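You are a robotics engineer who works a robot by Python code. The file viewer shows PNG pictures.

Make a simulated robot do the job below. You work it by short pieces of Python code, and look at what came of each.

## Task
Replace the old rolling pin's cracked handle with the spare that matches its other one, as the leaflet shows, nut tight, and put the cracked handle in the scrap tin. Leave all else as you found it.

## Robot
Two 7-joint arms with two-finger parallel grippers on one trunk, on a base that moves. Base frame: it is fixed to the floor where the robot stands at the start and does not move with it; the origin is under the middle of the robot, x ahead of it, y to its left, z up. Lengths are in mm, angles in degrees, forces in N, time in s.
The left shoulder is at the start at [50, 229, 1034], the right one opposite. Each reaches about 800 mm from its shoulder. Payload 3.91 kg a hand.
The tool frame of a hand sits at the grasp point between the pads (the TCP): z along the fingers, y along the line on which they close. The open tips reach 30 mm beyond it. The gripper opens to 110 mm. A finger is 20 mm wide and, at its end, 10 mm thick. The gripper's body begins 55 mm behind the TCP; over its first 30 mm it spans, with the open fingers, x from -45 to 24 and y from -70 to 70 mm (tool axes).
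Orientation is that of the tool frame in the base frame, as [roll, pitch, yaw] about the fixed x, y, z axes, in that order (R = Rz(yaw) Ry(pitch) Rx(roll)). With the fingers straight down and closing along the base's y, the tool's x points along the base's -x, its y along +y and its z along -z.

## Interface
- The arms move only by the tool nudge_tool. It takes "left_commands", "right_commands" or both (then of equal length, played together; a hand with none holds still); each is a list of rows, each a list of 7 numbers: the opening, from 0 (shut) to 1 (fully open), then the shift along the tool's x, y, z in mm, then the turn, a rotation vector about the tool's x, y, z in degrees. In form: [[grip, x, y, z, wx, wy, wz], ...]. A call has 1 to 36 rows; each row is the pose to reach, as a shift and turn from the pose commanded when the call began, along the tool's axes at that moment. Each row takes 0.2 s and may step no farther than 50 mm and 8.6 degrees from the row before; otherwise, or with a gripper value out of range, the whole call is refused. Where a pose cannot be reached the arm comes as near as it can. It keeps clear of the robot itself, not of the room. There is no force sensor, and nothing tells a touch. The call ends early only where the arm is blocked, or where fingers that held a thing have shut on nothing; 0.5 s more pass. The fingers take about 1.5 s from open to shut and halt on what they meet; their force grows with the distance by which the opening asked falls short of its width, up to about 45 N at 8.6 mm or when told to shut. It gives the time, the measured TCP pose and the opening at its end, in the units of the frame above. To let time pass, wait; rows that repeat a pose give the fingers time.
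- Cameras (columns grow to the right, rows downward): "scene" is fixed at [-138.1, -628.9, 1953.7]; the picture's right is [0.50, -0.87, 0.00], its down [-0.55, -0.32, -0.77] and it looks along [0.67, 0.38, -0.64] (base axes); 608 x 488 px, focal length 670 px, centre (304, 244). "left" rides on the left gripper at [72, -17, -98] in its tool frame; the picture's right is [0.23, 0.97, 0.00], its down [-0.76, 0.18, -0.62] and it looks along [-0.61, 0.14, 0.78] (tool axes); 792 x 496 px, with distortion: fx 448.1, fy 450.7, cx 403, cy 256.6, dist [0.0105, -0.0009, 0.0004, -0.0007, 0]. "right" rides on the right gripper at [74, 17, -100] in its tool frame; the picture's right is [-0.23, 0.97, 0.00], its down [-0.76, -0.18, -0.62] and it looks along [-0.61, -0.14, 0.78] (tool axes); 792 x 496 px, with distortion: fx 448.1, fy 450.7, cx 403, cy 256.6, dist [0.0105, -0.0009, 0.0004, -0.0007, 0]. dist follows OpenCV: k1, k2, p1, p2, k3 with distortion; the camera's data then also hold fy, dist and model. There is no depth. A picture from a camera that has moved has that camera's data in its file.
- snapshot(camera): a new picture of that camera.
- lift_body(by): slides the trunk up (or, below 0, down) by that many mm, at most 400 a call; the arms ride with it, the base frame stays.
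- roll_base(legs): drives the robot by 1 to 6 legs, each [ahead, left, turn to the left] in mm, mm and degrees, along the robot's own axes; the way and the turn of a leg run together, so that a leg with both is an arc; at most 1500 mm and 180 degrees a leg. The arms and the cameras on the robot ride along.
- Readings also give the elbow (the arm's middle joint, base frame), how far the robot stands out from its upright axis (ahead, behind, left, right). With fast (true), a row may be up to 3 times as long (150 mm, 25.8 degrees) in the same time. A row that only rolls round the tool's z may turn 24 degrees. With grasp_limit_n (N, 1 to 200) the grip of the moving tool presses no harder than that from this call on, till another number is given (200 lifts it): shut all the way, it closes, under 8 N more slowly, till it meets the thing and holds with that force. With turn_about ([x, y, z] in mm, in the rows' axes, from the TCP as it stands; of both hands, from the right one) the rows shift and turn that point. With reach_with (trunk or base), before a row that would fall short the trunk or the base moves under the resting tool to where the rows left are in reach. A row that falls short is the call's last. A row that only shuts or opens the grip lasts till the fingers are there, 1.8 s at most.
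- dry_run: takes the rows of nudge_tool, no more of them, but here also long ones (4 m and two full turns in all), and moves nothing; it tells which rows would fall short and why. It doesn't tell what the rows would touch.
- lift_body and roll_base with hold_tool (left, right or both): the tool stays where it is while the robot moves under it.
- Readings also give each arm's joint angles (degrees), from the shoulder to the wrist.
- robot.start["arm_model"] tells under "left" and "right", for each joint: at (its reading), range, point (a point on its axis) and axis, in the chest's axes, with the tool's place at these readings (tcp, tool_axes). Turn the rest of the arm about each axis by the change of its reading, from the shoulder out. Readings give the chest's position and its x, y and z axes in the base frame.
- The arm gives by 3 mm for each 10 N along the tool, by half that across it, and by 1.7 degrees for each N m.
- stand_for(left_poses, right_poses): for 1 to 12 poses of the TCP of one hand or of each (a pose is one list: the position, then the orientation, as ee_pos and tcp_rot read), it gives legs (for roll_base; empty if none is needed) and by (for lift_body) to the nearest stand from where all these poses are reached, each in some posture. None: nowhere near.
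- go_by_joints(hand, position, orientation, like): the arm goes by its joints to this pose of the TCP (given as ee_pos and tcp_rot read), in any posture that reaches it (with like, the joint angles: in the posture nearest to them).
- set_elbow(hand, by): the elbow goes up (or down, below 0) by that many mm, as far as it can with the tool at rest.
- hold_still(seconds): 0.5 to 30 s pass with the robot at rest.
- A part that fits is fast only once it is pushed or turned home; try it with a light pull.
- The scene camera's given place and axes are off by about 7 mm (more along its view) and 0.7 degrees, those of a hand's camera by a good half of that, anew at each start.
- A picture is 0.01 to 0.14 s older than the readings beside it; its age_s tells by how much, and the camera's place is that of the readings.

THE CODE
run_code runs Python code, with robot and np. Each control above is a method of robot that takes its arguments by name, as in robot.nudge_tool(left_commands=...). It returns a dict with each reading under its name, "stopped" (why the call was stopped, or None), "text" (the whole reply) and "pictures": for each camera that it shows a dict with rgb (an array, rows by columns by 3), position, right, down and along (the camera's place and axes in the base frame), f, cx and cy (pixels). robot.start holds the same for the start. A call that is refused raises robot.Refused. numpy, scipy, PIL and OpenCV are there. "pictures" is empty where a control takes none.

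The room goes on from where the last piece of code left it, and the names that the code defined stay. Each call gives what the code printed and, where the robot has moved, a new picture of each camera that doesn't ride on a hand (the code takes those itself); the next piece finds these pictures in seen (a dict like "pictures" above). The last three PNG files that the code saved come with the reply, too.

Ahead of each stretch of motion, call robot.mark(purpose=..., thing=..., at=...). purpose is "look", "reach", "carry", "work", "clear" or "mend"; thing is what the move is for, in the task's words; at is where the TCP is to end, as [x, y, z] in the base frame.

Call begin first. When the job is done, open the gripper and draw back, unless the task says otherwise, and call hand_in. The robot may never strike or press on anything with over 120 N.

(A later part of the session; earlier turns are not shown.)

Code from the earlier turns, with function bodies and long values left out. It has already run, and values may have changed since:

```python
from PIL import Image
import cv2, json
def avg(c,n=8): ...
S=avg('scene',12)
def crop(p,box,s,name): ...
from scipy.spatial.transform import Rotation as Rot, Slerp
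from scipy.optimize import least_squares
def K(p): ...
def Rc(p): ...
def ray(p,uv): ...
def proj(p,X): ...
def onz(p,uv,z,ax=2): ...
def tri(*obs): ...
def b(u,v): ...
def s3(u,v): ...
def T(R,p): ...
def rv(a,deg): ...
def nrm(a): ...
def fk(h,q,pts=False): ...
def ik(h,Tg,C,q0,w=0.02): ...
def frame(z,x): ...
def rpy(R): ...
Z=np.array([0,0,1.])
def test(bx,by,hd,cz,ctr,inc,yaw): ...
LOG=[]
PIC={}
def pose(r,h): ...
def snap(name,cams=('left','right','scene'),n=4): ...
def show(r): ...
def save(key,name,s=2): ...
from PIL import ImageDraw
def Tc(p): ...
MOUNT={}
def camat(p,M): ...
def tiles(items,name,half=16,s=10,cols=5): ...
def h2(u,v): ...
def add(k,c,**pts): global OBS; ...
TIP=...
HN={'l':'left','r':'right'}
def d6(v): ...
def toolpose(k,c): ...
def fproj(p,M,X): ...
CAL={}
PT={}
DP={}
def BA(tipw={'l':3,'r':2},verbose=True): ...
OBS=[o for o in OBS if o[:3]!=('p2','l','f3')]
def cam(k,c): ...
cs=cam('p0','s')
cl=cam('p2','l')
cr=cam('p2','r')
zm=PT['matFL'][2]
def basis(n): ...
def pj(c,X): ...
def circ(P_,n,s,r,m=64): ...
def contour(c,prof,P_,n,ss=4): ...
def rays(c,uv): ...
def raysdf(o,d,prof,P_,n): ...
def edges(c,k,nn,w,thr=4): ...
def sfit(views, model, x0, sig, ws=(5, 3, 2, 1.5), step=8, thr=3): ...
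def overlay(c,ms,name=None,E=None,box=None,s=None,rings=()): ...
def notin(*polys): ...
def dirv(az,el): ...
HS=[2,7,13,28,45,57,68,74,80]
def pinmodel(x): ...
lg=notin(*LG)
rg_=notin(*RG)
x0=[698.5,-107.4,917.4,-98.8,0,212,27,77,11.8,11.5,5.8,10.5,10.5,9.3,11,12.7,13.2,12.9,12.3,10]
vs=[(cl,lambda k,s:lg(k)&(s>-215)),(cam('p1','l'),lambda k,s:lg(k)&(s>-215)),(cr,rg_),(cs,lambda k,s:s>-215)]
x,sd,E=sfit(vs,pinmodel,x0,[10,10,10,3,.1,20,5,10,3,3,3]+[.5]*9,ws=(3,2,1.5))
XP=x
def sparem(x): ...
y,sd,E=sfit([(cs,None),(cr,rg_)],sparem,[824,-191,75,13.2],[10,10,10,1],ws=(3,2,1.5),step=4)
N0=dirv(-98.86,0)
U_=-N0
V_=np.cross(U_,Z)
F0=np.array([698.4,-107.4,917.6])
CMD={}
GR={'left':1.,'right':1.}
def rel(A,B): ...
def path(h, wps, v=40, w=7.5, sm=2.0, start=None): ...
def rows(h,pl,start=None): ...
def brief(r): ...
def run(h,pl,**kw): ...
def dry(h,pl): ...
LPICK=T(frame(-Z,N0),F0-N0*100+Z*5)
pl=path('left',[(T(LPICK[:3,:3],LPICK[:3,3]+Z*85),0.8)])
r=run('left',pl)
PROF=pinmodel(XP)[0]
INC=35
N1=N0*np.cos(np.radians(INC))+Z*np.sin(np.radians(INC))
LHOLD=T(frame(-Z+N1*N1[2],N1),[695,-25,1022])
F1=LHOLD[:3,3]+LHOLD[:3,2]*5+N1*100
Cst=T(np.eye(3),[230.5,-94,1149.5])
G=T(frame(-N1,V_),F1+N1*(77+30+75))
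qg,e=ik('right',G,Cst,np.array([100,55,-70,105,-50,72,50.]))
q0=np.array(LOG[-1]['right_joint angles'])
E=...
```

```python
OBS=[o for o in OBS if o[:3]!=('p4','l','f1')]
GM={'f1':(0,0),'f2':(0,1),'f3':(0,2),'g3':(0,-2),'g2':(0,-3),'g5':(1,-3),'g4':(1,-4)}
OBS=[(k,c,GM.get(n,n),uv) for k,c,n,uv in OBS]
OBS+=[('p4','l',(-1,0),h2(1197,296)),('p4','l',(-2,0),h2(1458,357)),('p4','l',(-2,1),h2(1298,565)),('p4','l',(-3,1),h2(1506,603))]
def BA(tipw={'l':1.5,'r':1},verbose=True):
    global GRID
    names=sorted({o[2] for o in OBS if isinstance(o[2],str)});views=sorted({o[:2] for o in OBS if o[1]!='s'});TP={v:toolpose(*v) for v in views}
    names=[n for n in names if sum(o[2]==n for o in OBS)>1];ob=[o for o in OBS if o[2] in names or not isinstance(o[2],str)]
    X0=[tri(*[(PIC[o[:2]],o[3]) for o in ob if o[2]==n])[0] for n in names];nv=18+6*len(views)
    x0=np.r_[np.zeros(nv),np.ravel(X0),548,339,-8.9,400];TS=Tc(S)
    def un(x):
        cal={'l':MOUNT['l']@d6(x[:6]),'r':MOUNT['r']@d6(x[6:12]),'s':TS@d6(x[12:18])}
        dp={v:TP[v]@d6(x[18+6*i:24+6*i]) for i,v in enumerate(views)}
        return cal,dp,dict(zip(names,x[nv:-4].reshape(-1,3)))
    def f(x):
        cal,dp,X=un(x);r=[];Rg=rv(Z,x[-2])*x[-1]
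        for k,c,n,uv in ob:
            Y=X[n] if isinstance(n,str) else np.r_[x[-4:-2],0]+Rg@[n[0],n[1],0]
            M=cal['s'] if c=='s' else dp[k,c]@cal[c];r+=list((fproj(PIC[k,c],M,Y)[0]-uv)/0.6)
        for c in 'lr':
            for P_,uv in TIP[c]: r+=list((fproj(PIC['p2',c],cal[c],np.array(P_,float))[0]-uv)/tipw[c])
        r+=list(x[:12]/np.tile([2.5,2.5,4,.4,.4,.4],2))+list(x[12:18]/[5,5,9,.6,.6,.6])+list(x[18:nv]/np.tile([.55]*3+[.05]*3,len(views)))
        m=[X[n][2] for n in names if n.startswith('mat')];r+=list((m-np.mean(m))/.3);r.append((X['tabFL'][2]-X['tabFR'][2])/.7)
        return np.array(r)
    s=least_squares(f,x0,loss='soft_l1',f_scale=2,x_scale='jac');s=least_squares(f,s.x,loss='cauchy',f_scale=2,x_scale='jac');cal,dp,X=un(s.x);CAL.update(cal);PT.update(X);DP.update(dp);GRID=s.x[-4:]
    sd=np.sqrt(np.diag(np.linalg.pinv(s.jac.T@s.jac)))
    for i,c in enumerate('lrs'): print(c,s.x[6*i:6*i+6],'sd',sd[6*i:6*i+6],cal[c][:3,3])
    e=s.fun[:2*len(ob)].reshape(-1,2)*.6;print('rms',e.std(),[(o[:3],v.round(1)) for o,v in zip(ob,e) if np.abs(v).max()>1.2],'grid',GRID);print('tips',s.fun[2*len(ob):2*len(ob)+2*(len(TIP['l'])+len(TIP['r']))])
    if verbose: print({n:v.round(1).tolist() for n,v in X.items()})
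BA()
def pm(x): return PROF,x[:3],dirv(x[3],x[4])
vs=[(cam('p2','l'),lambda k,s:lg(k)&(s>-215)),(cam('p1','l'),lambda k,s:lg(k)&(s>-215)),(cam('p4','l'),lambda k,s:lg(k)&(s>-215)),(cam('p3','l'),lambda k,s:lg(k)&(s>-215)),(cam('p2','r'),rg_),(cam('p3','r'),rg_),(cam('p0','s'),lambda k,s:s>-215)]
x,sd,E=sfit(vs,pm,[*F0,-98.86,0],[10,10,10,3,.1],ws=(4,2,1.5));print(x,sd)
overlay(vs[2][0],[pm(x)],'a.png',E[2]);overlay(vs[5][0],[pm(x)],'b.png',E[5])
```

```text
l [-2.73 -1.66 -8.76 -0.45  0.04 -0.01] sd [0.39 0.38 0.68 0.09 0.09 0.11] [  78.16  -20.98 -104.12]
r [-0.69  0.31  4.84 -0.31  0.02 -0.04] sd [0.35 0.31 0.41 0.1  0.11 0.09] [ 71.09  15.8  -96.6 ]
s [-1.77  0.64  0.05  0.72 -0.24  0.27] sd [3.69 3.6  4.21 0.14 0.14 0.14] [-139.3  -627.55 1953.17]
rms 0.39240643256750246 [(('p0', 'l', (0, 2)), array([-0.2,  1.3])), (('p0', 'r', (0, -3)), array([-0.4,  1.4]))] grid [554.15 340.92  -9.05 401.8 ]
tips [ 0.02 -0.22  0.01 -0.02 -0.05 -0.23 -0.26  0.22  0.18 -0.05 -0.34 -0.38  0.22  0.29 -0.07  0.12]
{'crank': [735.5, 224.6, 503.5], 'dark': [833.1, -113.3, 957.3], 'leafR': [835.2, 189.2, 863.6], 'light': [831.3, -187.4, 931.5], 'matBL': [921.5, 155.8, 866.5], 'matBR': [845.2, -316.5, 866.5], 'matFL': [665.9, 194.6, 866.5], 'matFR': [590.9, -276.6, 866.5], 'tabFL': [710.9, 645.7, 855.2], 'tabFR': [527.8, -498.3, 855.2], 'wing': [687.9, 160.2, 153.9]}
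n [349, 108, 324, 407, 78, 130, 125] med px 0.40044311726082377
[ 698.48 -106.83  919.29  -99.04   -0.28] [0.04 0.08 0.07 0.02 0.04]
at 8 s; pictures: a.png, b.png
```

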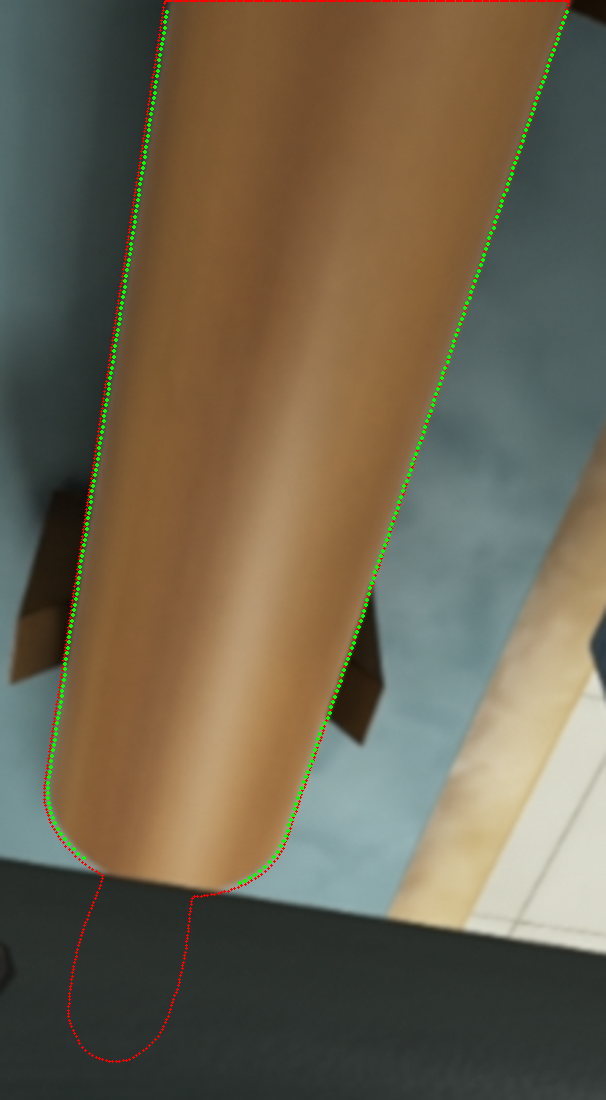

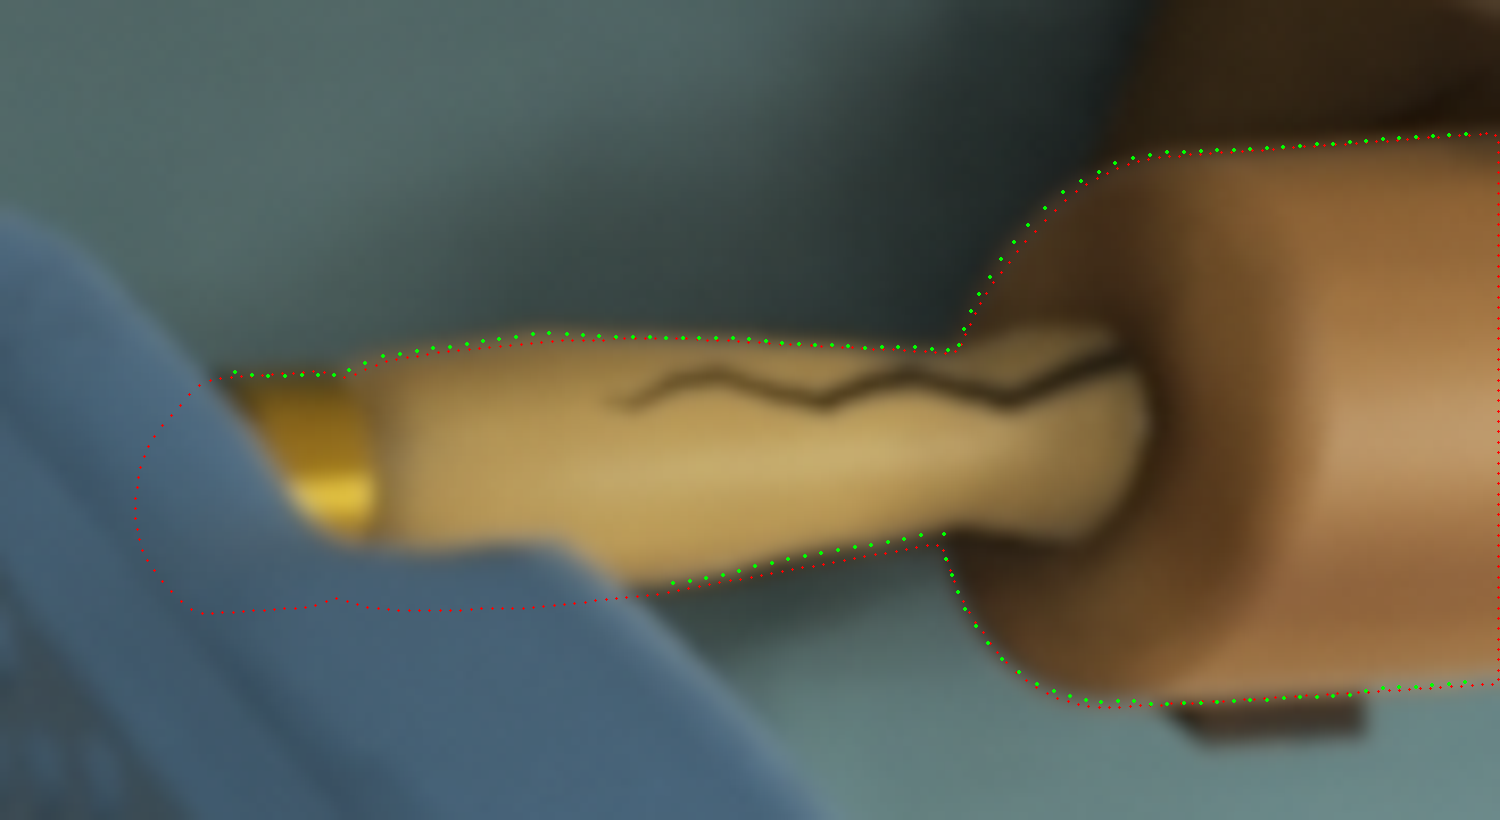

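```python
N0=dirv(-99.0,0);U_=-N0;V_=np.cross(U_,Z);F0=np.array([698.5,-106.9,919.2])
def recal(h,k,wt=0.5):
    e=rel(CMD[h],toolpose(k,h[0]));CMD[h]=CMD[h]@d6(e*wt);return e
print(recal('left','p4'))
LPICK=T(frame(-Z,N0),F0-N0*100+Z*5)
robot.mark(purpose='reach',thing='old rolling pin',at=LPICK[:3,3].round().tolist())
pl=path('left',[(LPICK,0.7)],v=25)+[(LPICK,0.)]
r=run('left',pl);snap('p5');save(('p5','l'),'l.png')
```

```text
[-0.28  0.85  0.9  -0.25 -0.01  0.15]
t 10.8 stopped None chest z 1149.8
  left [714.4, -8.3, 926.4] w 53.5 err(tool) [ 0.13 -0.28 -2.2   0.3   0.2   0.1 ] q [97.0, 24.9, -105.7, 90.9, -83.8, 76.9, -34.6]
  right [545.3, -365.2, 1180.0] w 110.1 err(tool) [ 0.15  0.16 -0.39 -0.1  -0.02  0.03] q [-7.7, 126.6, 37.3, 118.3, -45.6, 92.9, -135.6]
at 11 s; pictures: scene, l.png
```

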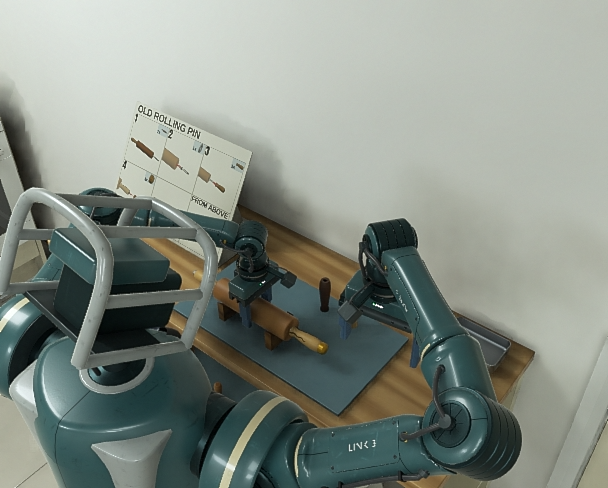

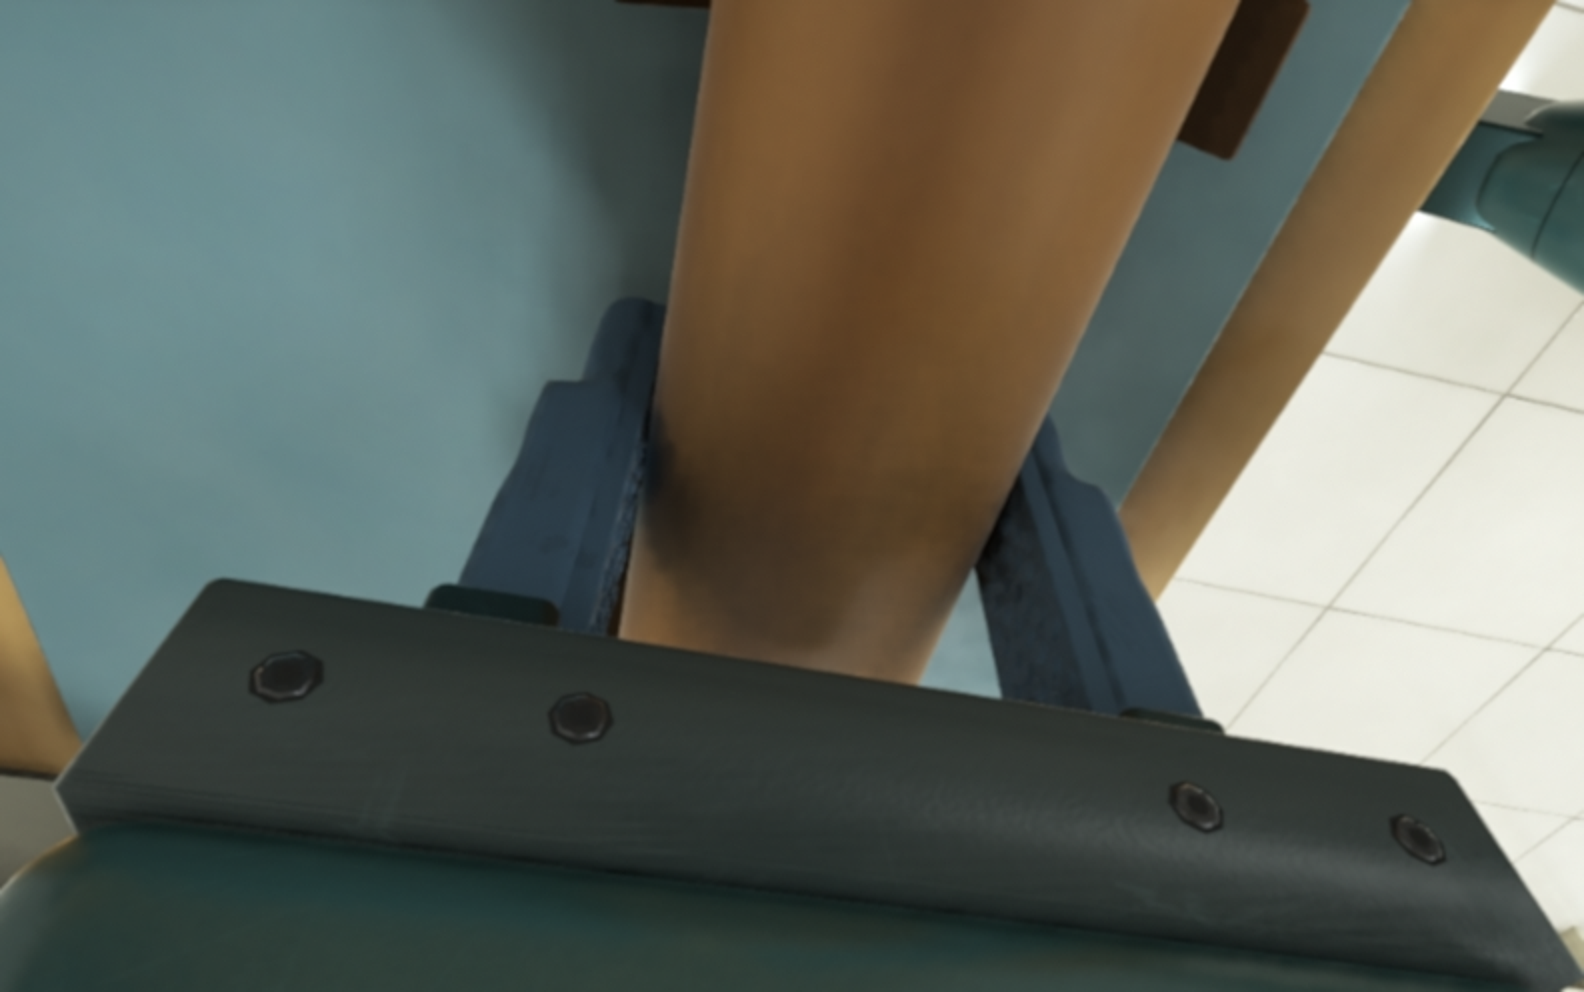

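```python
N1=N0*np.cos(np.radians(INC))+Z*np.sin(np.radians(INC))
LHOLD=T(frame(-Z+N1*N1[2],N1),[695,-25,1022])
robot.mark(purpose='carry',thing='old rolling pin',at=LHOLD[:3,3].round().tolist())
pl=path('left',[(T(LPICK[:3,:3],LPICK[:3,3]+Z*35),0.,15),(LHOLD,0.)],v=25,w=5,sm=3)
r=run('left',pl);snap('p6');save(('p6','l'),'l.png',1);save(('p6','r'),'r.png',1)
Lm=toolpose('p6','l');F1=Lm[:3,3]+Lm[:3,2]*6+Lm[:3,0]*100
overlay(cam('p6','s'),[(PROF,F1,Lm[:3,0])],'a.png')
```

```text
t 14.0 stopped None chest z 1147.3
  left [694.8, -26.6, 1023.0] w 53.5 err(tool) [ 1.89 -0.05  0.11 -0.1   0.    0.  ] q [94.0, 40.4, -89.7, 96.6, -61.7, 67.4, -47.2]
  right [545.3, -365.0, 1180.1] w 110.1 err(tool) [ 0.15  0.36 -0.49 -0.1  -0.02  0.03] q [-7.5, 126.8, 37.4, 117.9, -45.3, 93.2, -135.7]
at 14 s; pictures: scene, l.png, r.png, a.png
```

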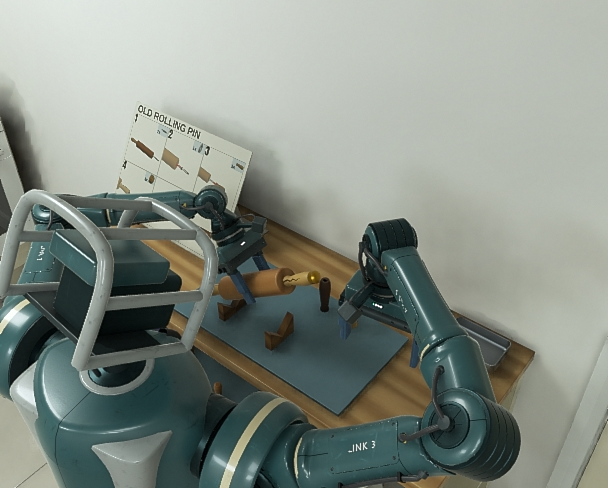

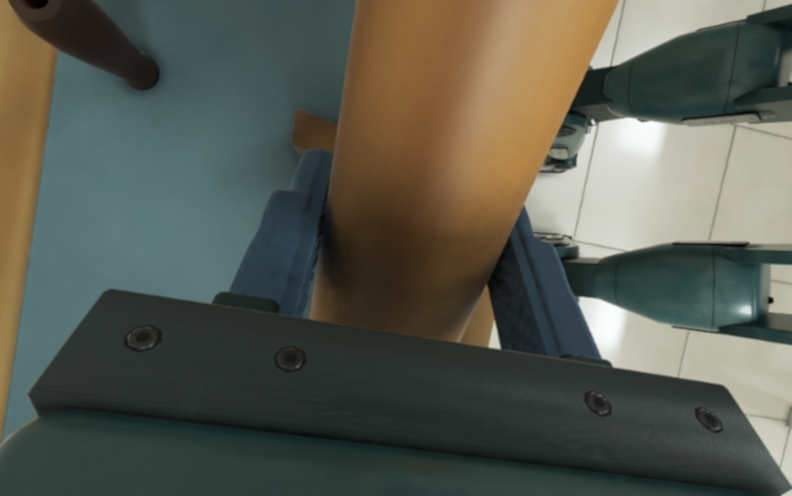

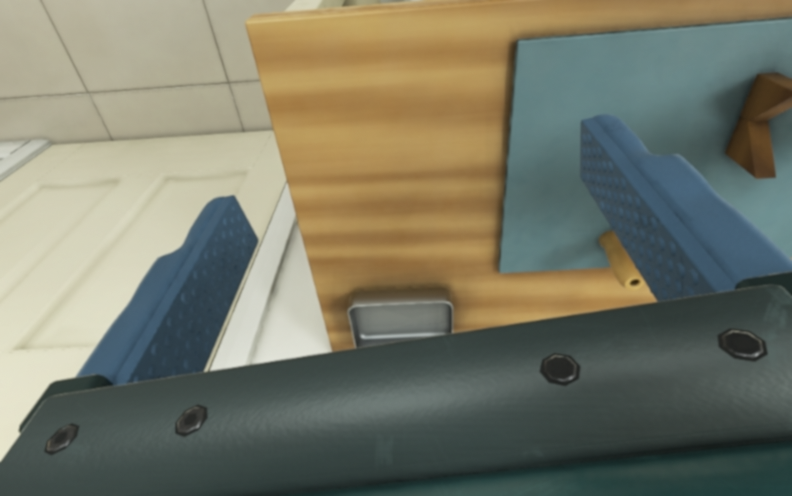

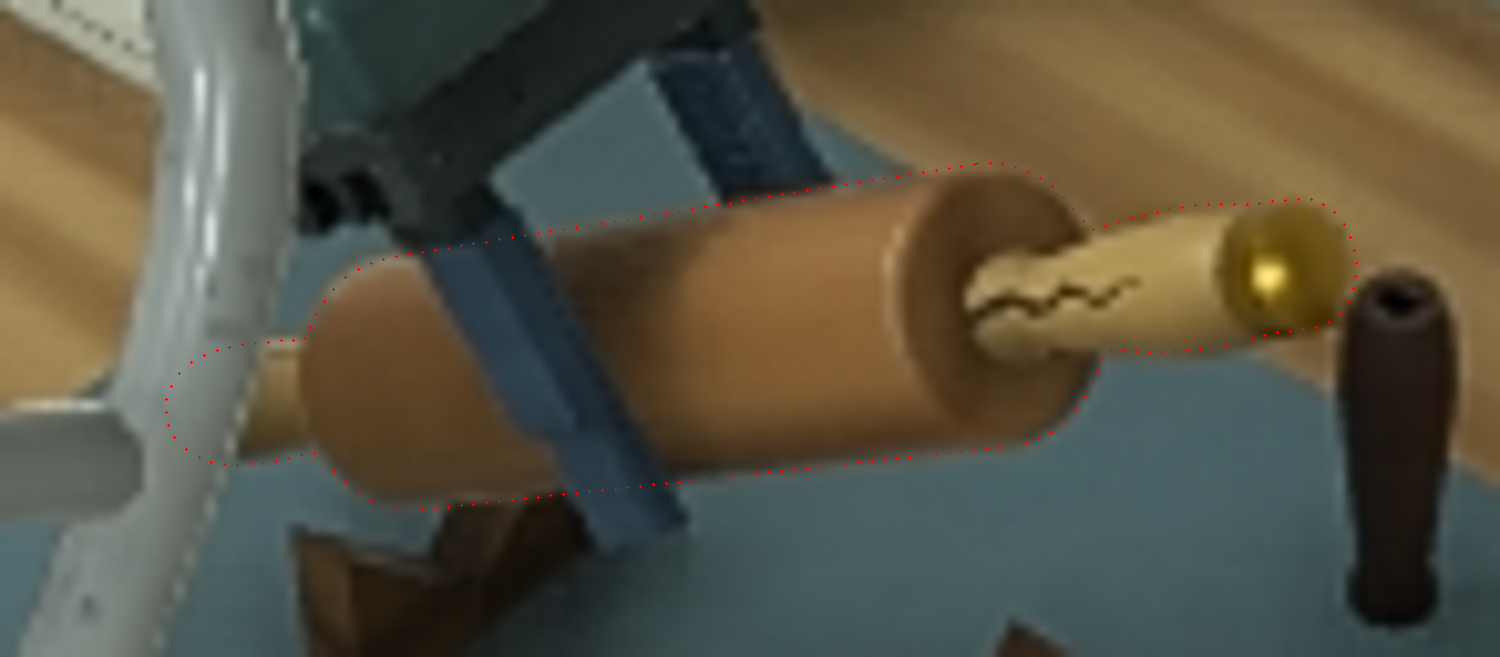

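```python
N1=Lm[:3,0].copy()
G=T(frame(-N1,V_),F1+N1*(77+30+85));qg,e=ik('right',G,Cst,np.array([100,55,-70,105,-50,72,50.]));print(qg)
robot.mark(purpose='reach',thing='nut',at=(F1+N1*108).round().tolist())
r=robot.go_by_joints(hand='right',position=G[:3,3].tolist(),orientation=rpy(G[:3,:3]).tolist(),like=qg.tolist())
CMD['right']=G;brief(r);snap('p7');save(('p7','r'),'r.png')
overlay(cam('p7','r'),[(PROF,F1,N1)],'a.png')
```

```text
[ 94.78  65.5  -68.26 107.68 -48.15  68.3   54.55]
t 18.2 stopped None chest z 1144.5
  left [694.9, -26.4, 1022.7] w 53.5 err(tool) [ 1.55 -0.12  0.23 -0.11 -0.2   0.16] q [94.2, 40.3, -89.5, 96.6, -61.6, 67.6, -47.1]
  right [657.3, -264.8, 1186.0] w 110.1 err(tool) [ 0.84 -0.8   0.73 -0.01  0.08  0.2 ] q [94.4, 64.8, -66.9, 106.9, -48.4, 69.2, 55.2]
at 18 s; pictures: scene, r.png, a.png
```

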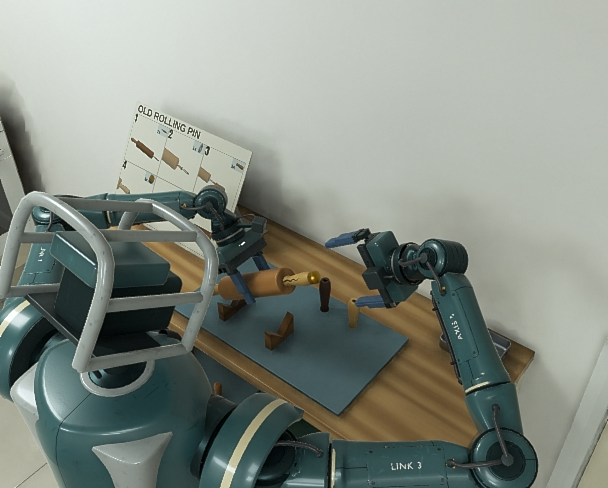

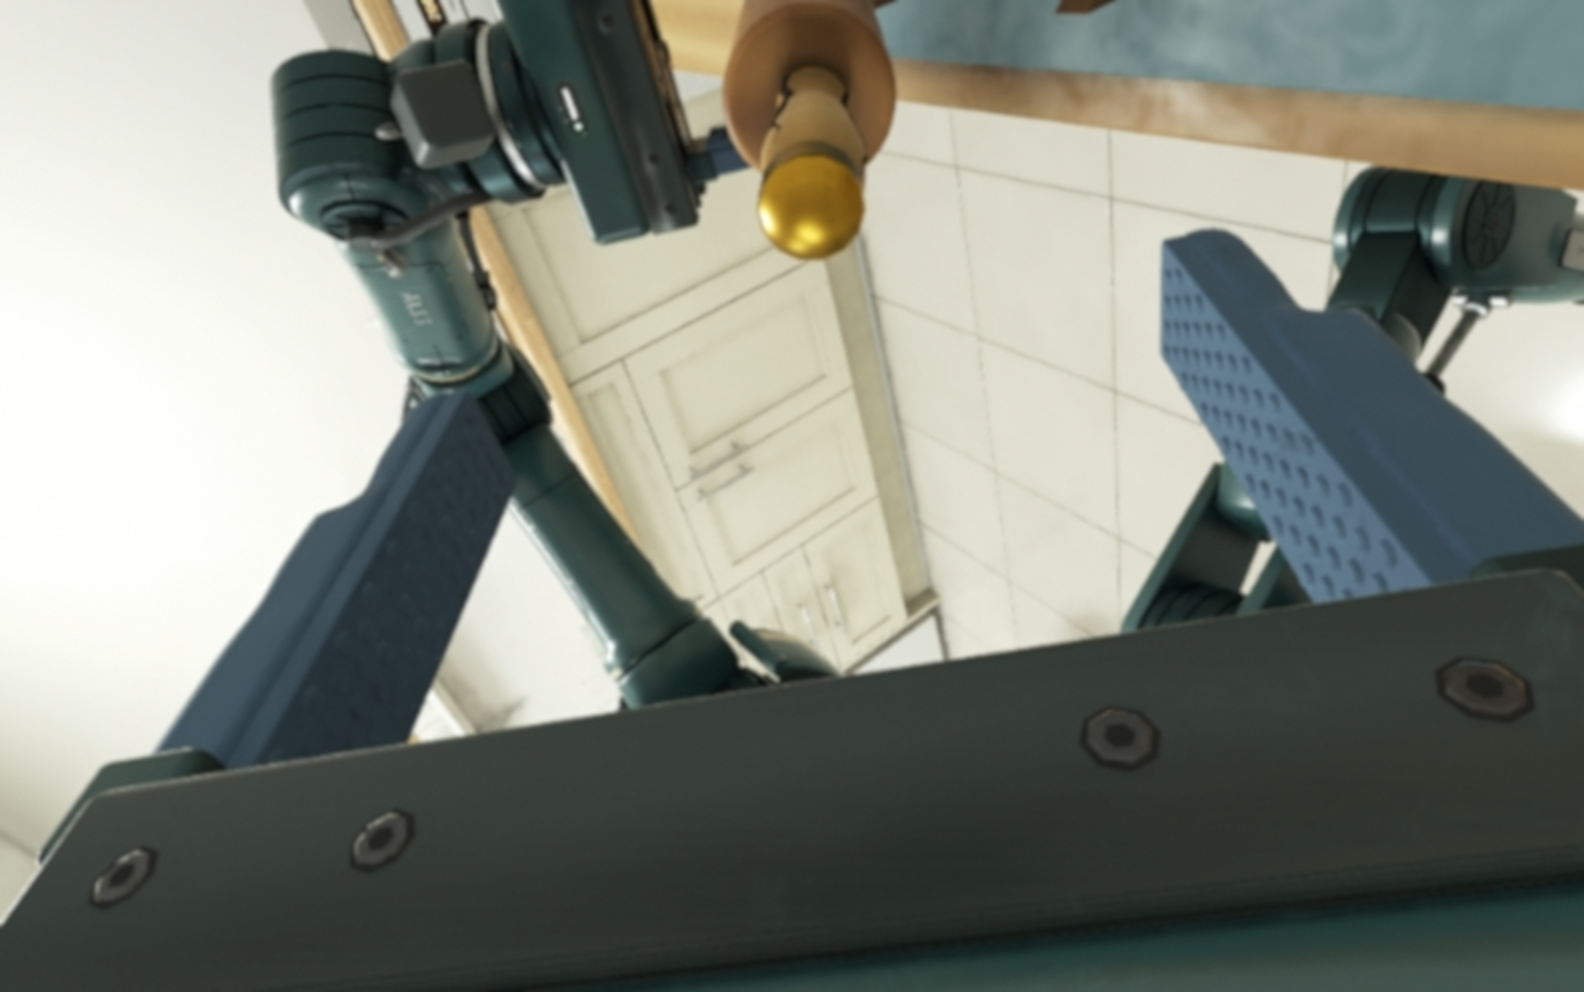

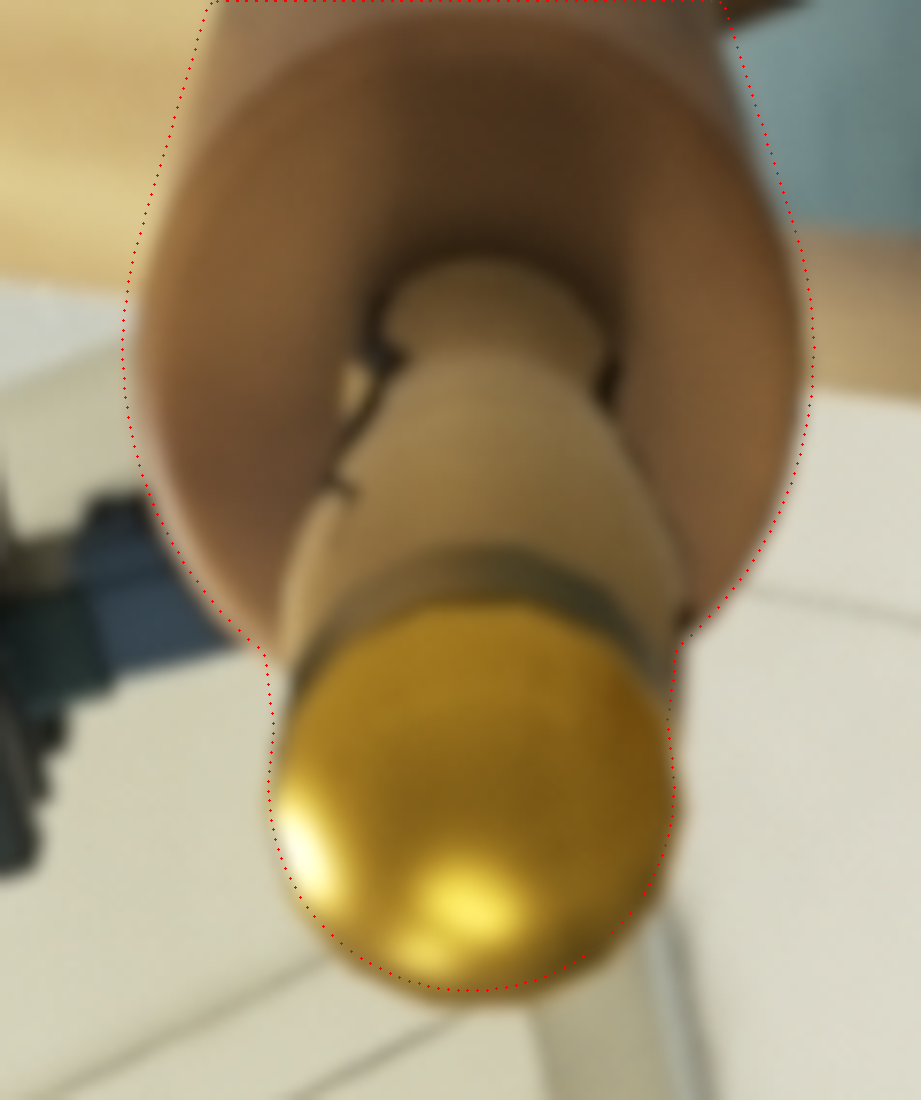

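```python
def sh(M,x=0,y=0,z=0,roll=0): return M@T(rv(Z,roll),[x,y,z])
G2=sh(CMD['right'],z=62,roll=98)
pl=path('right',[(G2,0.42)],w=8.2,sm=1.5);dry('right',pl)
r=run('right',pl);print(r["right joints allow a turn about the tool's z of"]);snap('p8');save(('p8','r'),'r.png')
overlay(cam('p8','r'),[(PROF,F1,N1)],'a.png')
print(rel(G,toolpose('p7','r')),rel(G2,toolpose('p8','r')))
```

```text
14 every row is in reach
t 21.8 stopped None chest z 1144.8
  left [694.8, -26.4, 1022.5] w 53.5 err(tool) [ 1.45 -0.02  0.4  -0.21 -0.2   0.16] q [94.2, 40.4, -89.6, 96.6, -61.6, 67.6, -47.1]
  right [665.5, -216.8, 1149.6] w 45.8 err(tool) [ 0.9  -1.54 -0.5  -0.13 -0.12  0.23] q [103.2, 60.9, -84.5, 110.3, -48.2, 56.2, 152.5]
[20.0, -340.0]
[-0.2  -0.17  0.65  0.08 -0.07  0.15] [ 0.68 -0.85 -0.46 -0.02 -0.16  0.21]
at 22 s; pictures: scene, r.png, a.png
```

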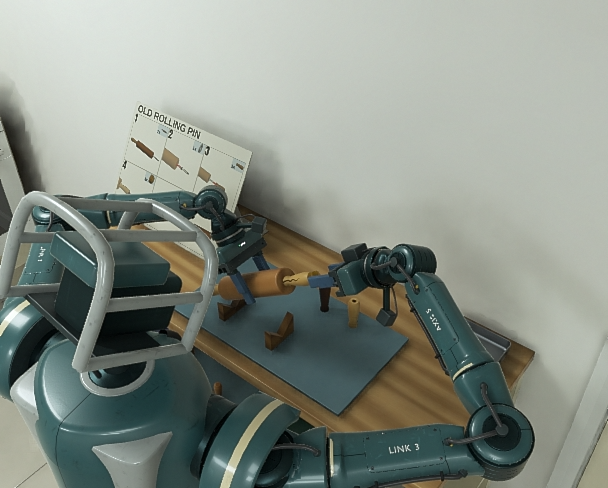

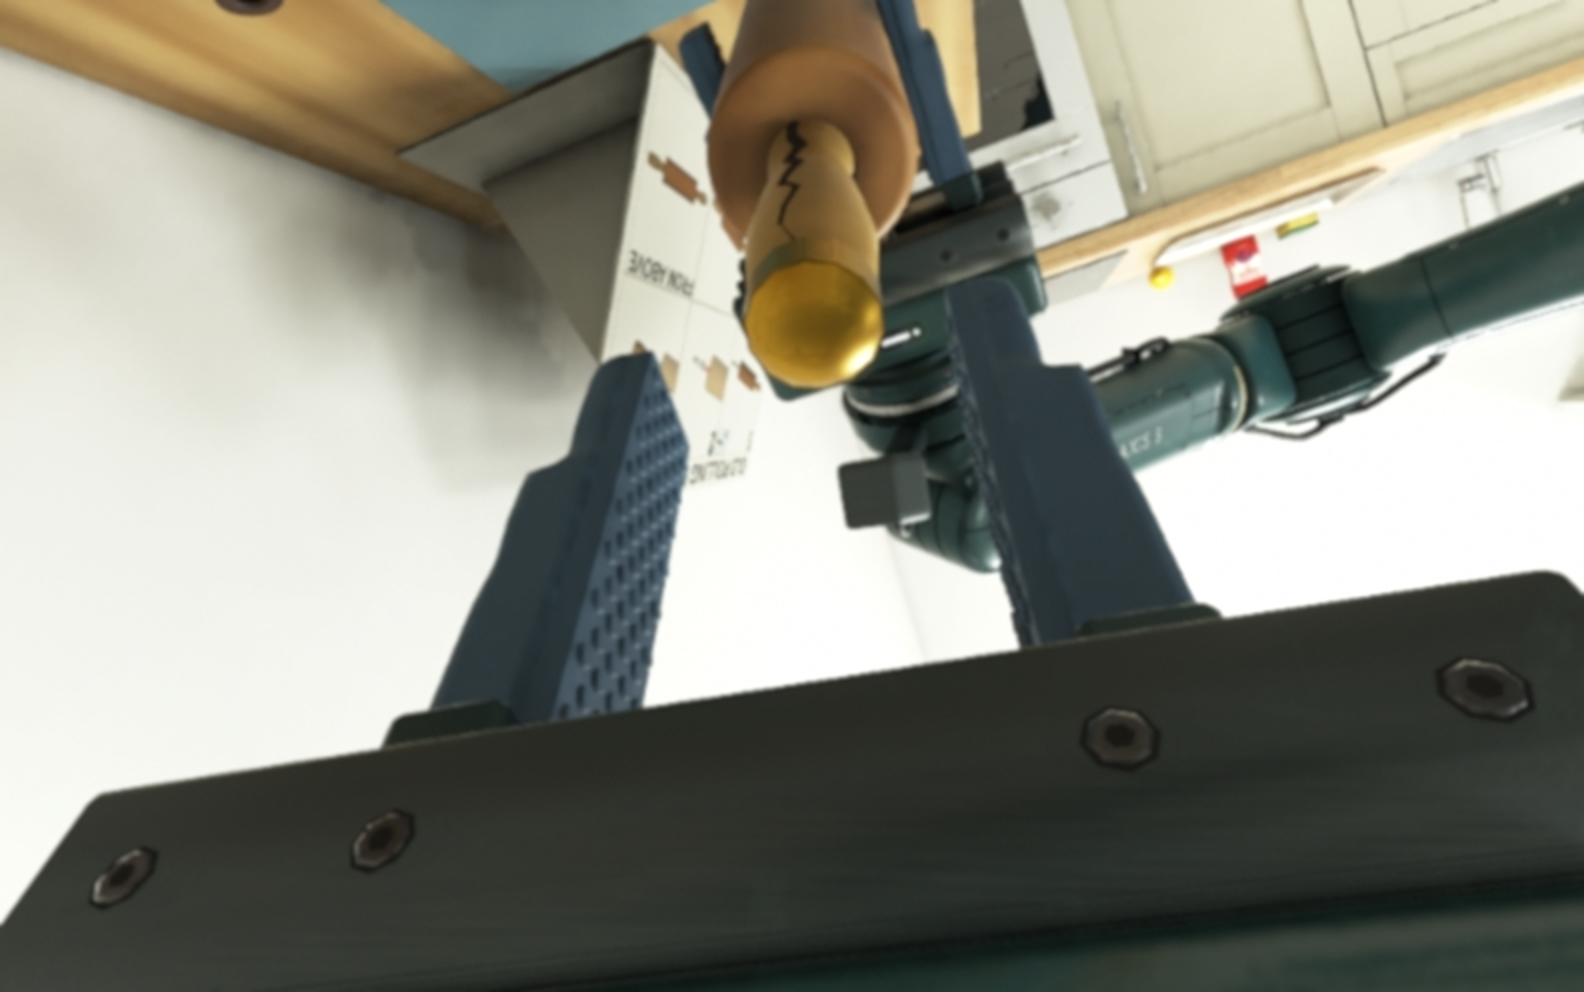

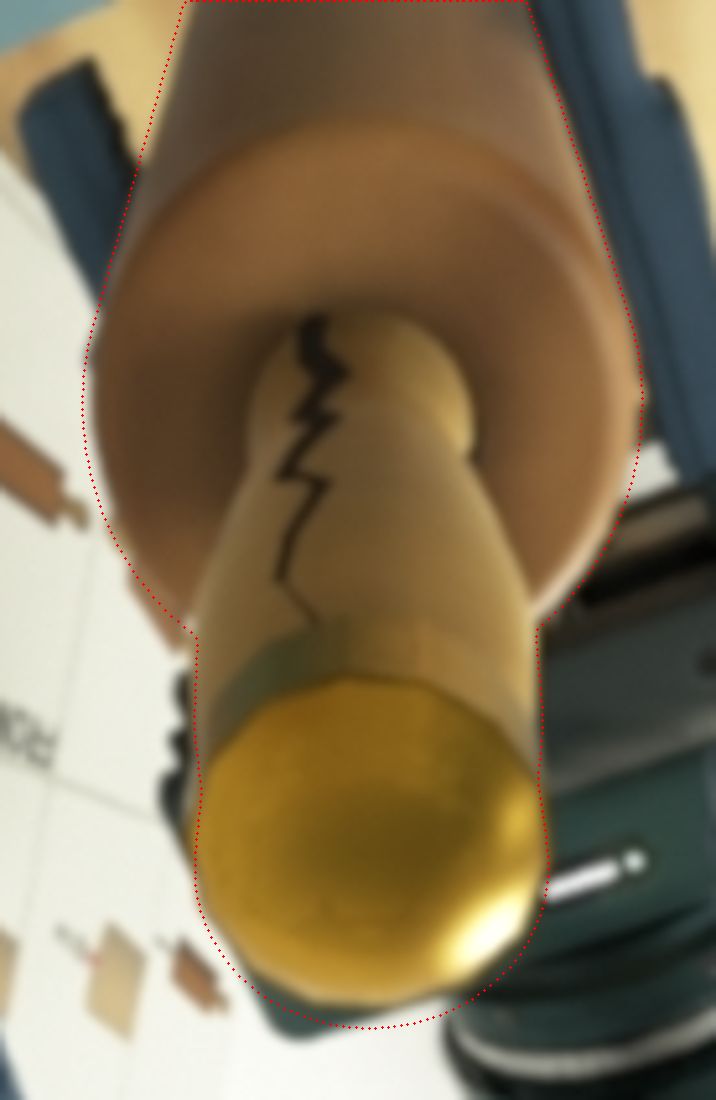

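```python
AX=T(frame(-N1,V_),F1)   # pin frame: origin at roller face, z toward the roller
def axm(x,A=None,sn=85):
    A=AX if A is None else A
    P_=(A@[x[0],x[1],x[2],1])[:3];Q=(A@[x[3],x[4],x[2]-sn,1])[:3];return P_,nrm(Q-P_)
def pm2(x):
    y=XP.copy();y[6]=x[5];y[8]=x[6];return (pinmodel(y)[0],*axm(x))
LG2=[np.array([(425,585),(460,583),(545,380),(583,378),(615,295),(670,300),(625,640),(915,690),(975,560),(1040,410),(1060,420),(1115,495),(1225,725),(1584,970),(0,992),(0,690),(210,575)])/2];lg2=notin(*LG2)
vs=[(cam('p7','r'),None),(cam('p8','r'),None),(cam('p6','s'),lambda k,s:(s>-70)|((s<-130)&(s>-210))),(cam('p7','s'),lambda k,s:(s>-70)|((s<-130)&(s>-210)))]
x,sd,E=sfit(vs,pm2,[0,0,0,0,0,26.7,11.6],[2,2,1,2,2,.5,.5],ws=(4,2,1.5),step=6);print(x,sd)
F1,N1=axm(x);PROF=pm2(x)[0]
def side(ims,name):
    H_=max(i.height for i in ims);o=Image.new('RGB',(sum(i.width for i in ims),H_));x=0
    for i in ims:o.paste(i,(x,0));x+=i.width
    o.save(name)
side([overlay(v[0],[pm2(x)],None,e,rings=[(F1,N1,76.5,x[6]),(F1,N1,87.7,x[6])]) for v,e in zip(vs[:2],E)],'a.png')
def rect(c,M,half=18,s=20):
    g=(np.arange(2*half*s)+.5)/s-half;xx,yy=np.meshgrid(g,g);X=(M@np.stack([xx.ravel(),yy.ravel(),0*xx.ravel(),1+0*xx.ravel()]))[:3].T
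    uv=pj(c,X).astype(np.float32).reshape(*xx.shape,2);im=Image.fromarray(cv2.remap(c['rgb'],uv[...,0],uv[...,1],cv2.INTER_CUBIC));d=ImageDraw.Draw(im);m=half*s
    for a in range(0,360,30): d.line([m+13*s*np.cos(np.radians(a)),m+13*s*np.sin(np.radians(a)),m+15*s*np.cos(np.radians(a)),m+15*s*np.sin(np.radians(a))],fill='red')
    d.line([m-8,m,m+8,m],fill='red');d.line([m,m-8,m,m+8],fill='red');return im
side([rect(cam(k,'r'),T(frame(-N1,G2[:3,0]),F1+N1*87.7)) for k in('p7','p8')],'b.png')
print(rel(toolpose('p8','r'),T(frame(-N1,G2[:3,0]),F1+N1*76.3)))
```

```text
n [178, 276, 119, 118] med px 0.4014121305226903
[-0.43  0.55  0.61 -0.22  1.09 26.52 11.79] [0.03 0.04 0.14 0.03 0.07 0.03 0.04]
[ 0.54  0.92 54.78 -0.17 -0.18 -0.21]
at 22 s; pictures: a.png, b.png
```

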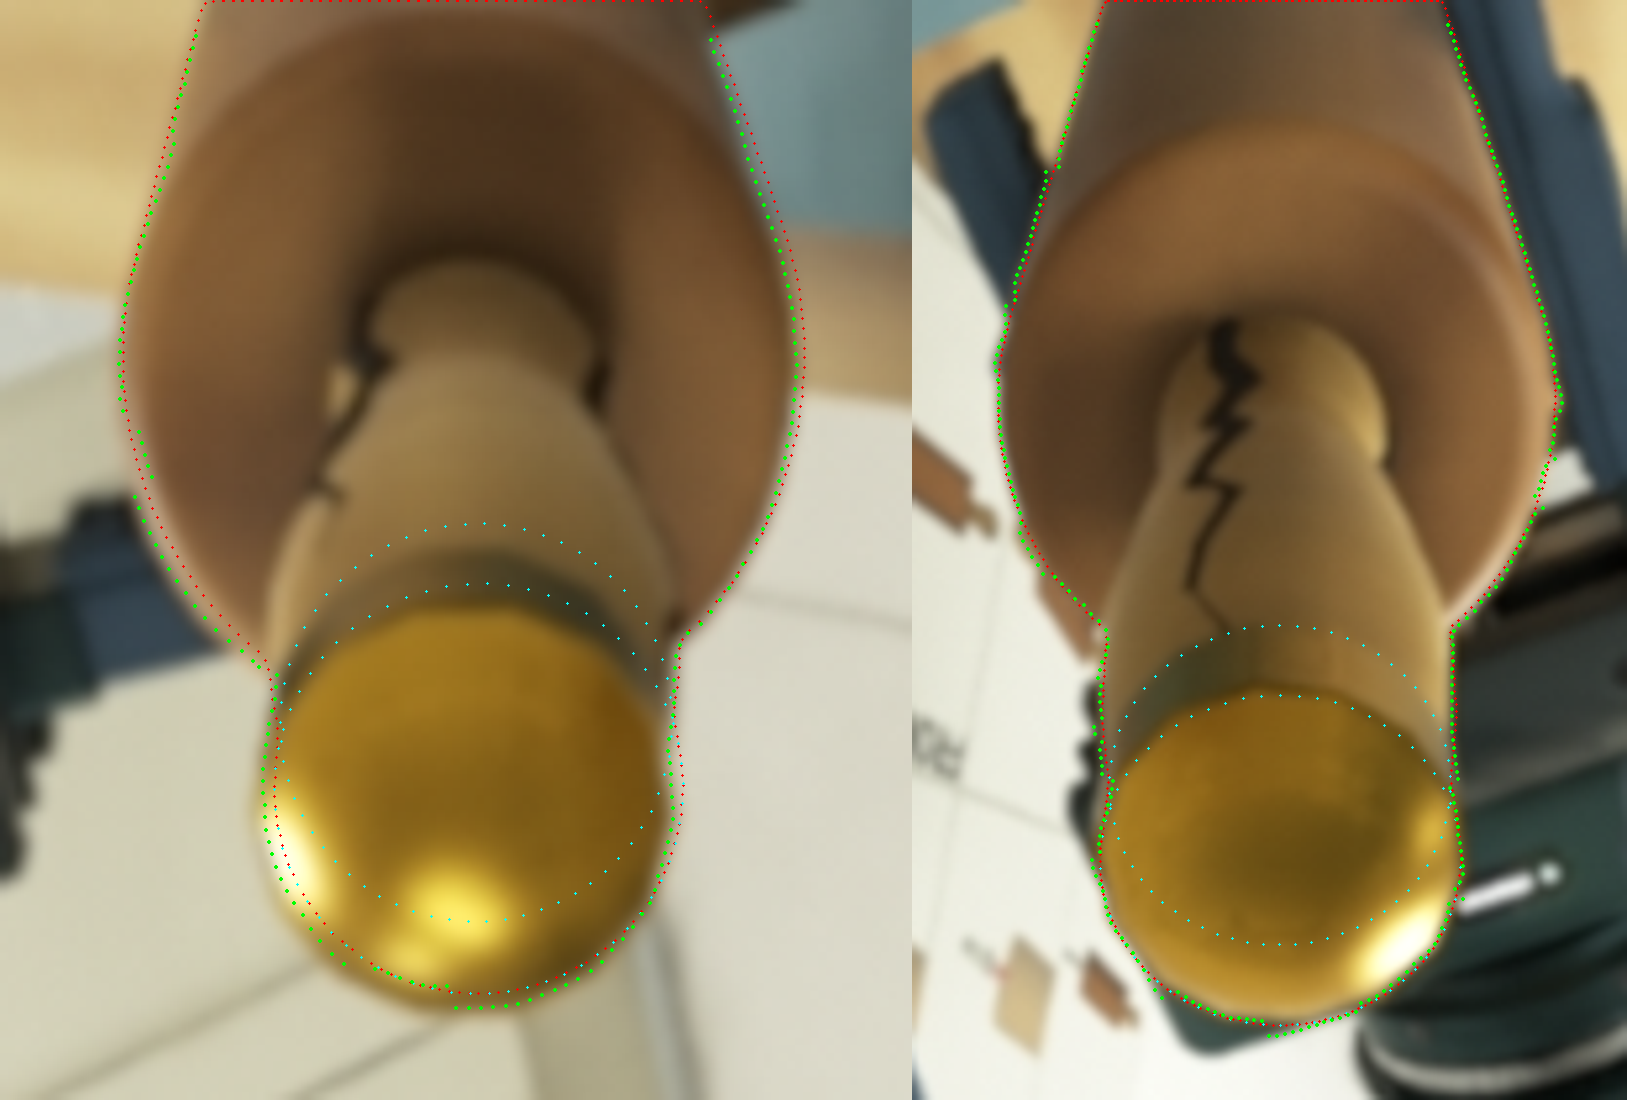

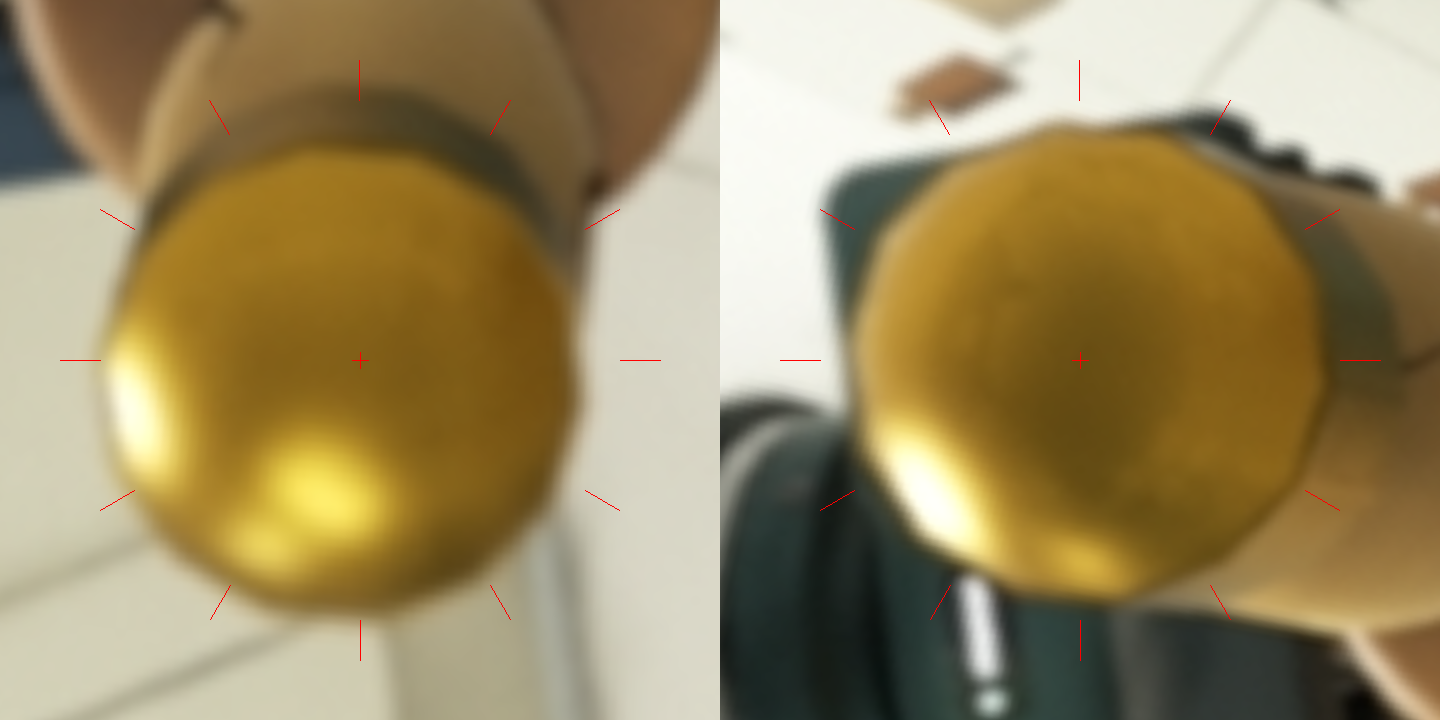

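```python
GN=sh(G2,0.6,0.7,23.0,5)
robot.mark(purpose='reach',thing='nut',at=GN[:3,3].round().tolist())
r=run('right',path('right',[(GN,0.32)],v=10,sm=1.5)+[(GN,0.)]);snap('n0')
print(r['right_width'])
assert 20<r['right_width']<25
def rollpl(deg,dz=0,g=0.,w=22,sm=2,start=None):
    M=CMD['right'] if start is None else start;n=int(np.ceil(abs(deg)/w+sm));out=[]
    for i in range(1,n+1):
        f=np.clip(np.linspace(i-sm,i,21)/(n-sm),0,1).mean();out.append((g,f*dz,f*deg))
    return out
def roll(deg,dz=0,g=0.,w=22,sm=2,pre=(),post=(),**kw):
    pl=[(a,0,0) for a in pre]+rollpl(deg,dz,g,w,sm)+[(a,dz,deg) for a in post]
    r=robot.nudge_tool(right_commands=[[float(a),0,0,float(z),0,0,float(t)] for a,z,t in pl],**kw)
    CMD['right']=sh(CMD['right'],z=dz,roll=deg);GR['right']=pl[-1][0];brief(r)
    if r['stopped']: raise RuntimeError('stopped')
    return r
robot.mark(purpose='work',thing='nut',at=GN[:3,3].round().tolist())
roll(-90,w=14);snap('n1')
def cut(key,box=(300,0,510,260),s=4):
    im=Image.fromarray(PIC[key]['rgb']).crop(box);return im.resize((int(im.width*s),int(im.height*s)),Image.BICUBIC)
side([cut(('n0','r')),cut(('n1','r'))],'a.png');side([cut((k,'s'),(190,235,400,335),4) for k in('n0','n1')],'b.png')
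```

```text
t 24.1 stopped None chest z 1144.8
  left [694.6, -26.6, 1022.6] w 53.5 err(tool) [ 1.69  0.14  0.45 -0.07 -0.1   0.25] q [94.2, 40.3, -89.6, 96.6, -61.7, 67.6, -47.1]
  right [666.8, -196.9, 1135.0] w 23.4 err(tool) [ 1.07 -0.59  1.14  0.25 -0.04  0.03] q [102.9, 58.6, -86.6, 111.5, -50.7, 52.3, 159.1]
23.4
t 26.3 stopped None chest z 1144.8
  left [694.6, -26.8, 1022.6] w 53.5 err(tool) [ 1.85  0.11  0.56 -0.13 -0.1   0.33] q [94.1, 40.3, -89.5, 96.6, -61.7, 67.6, -47.2]
  right [666.5, -197.2, 1135.2] w 23.4 err(tool) [ 0.36  1.16  0.74  0.09  0.15 -0.15] q [90.5, 57.5, -71.4, 111.6, -57.9, 57.7, 73.8]
at 26 s; pictures: scene, a.png, b.png
```

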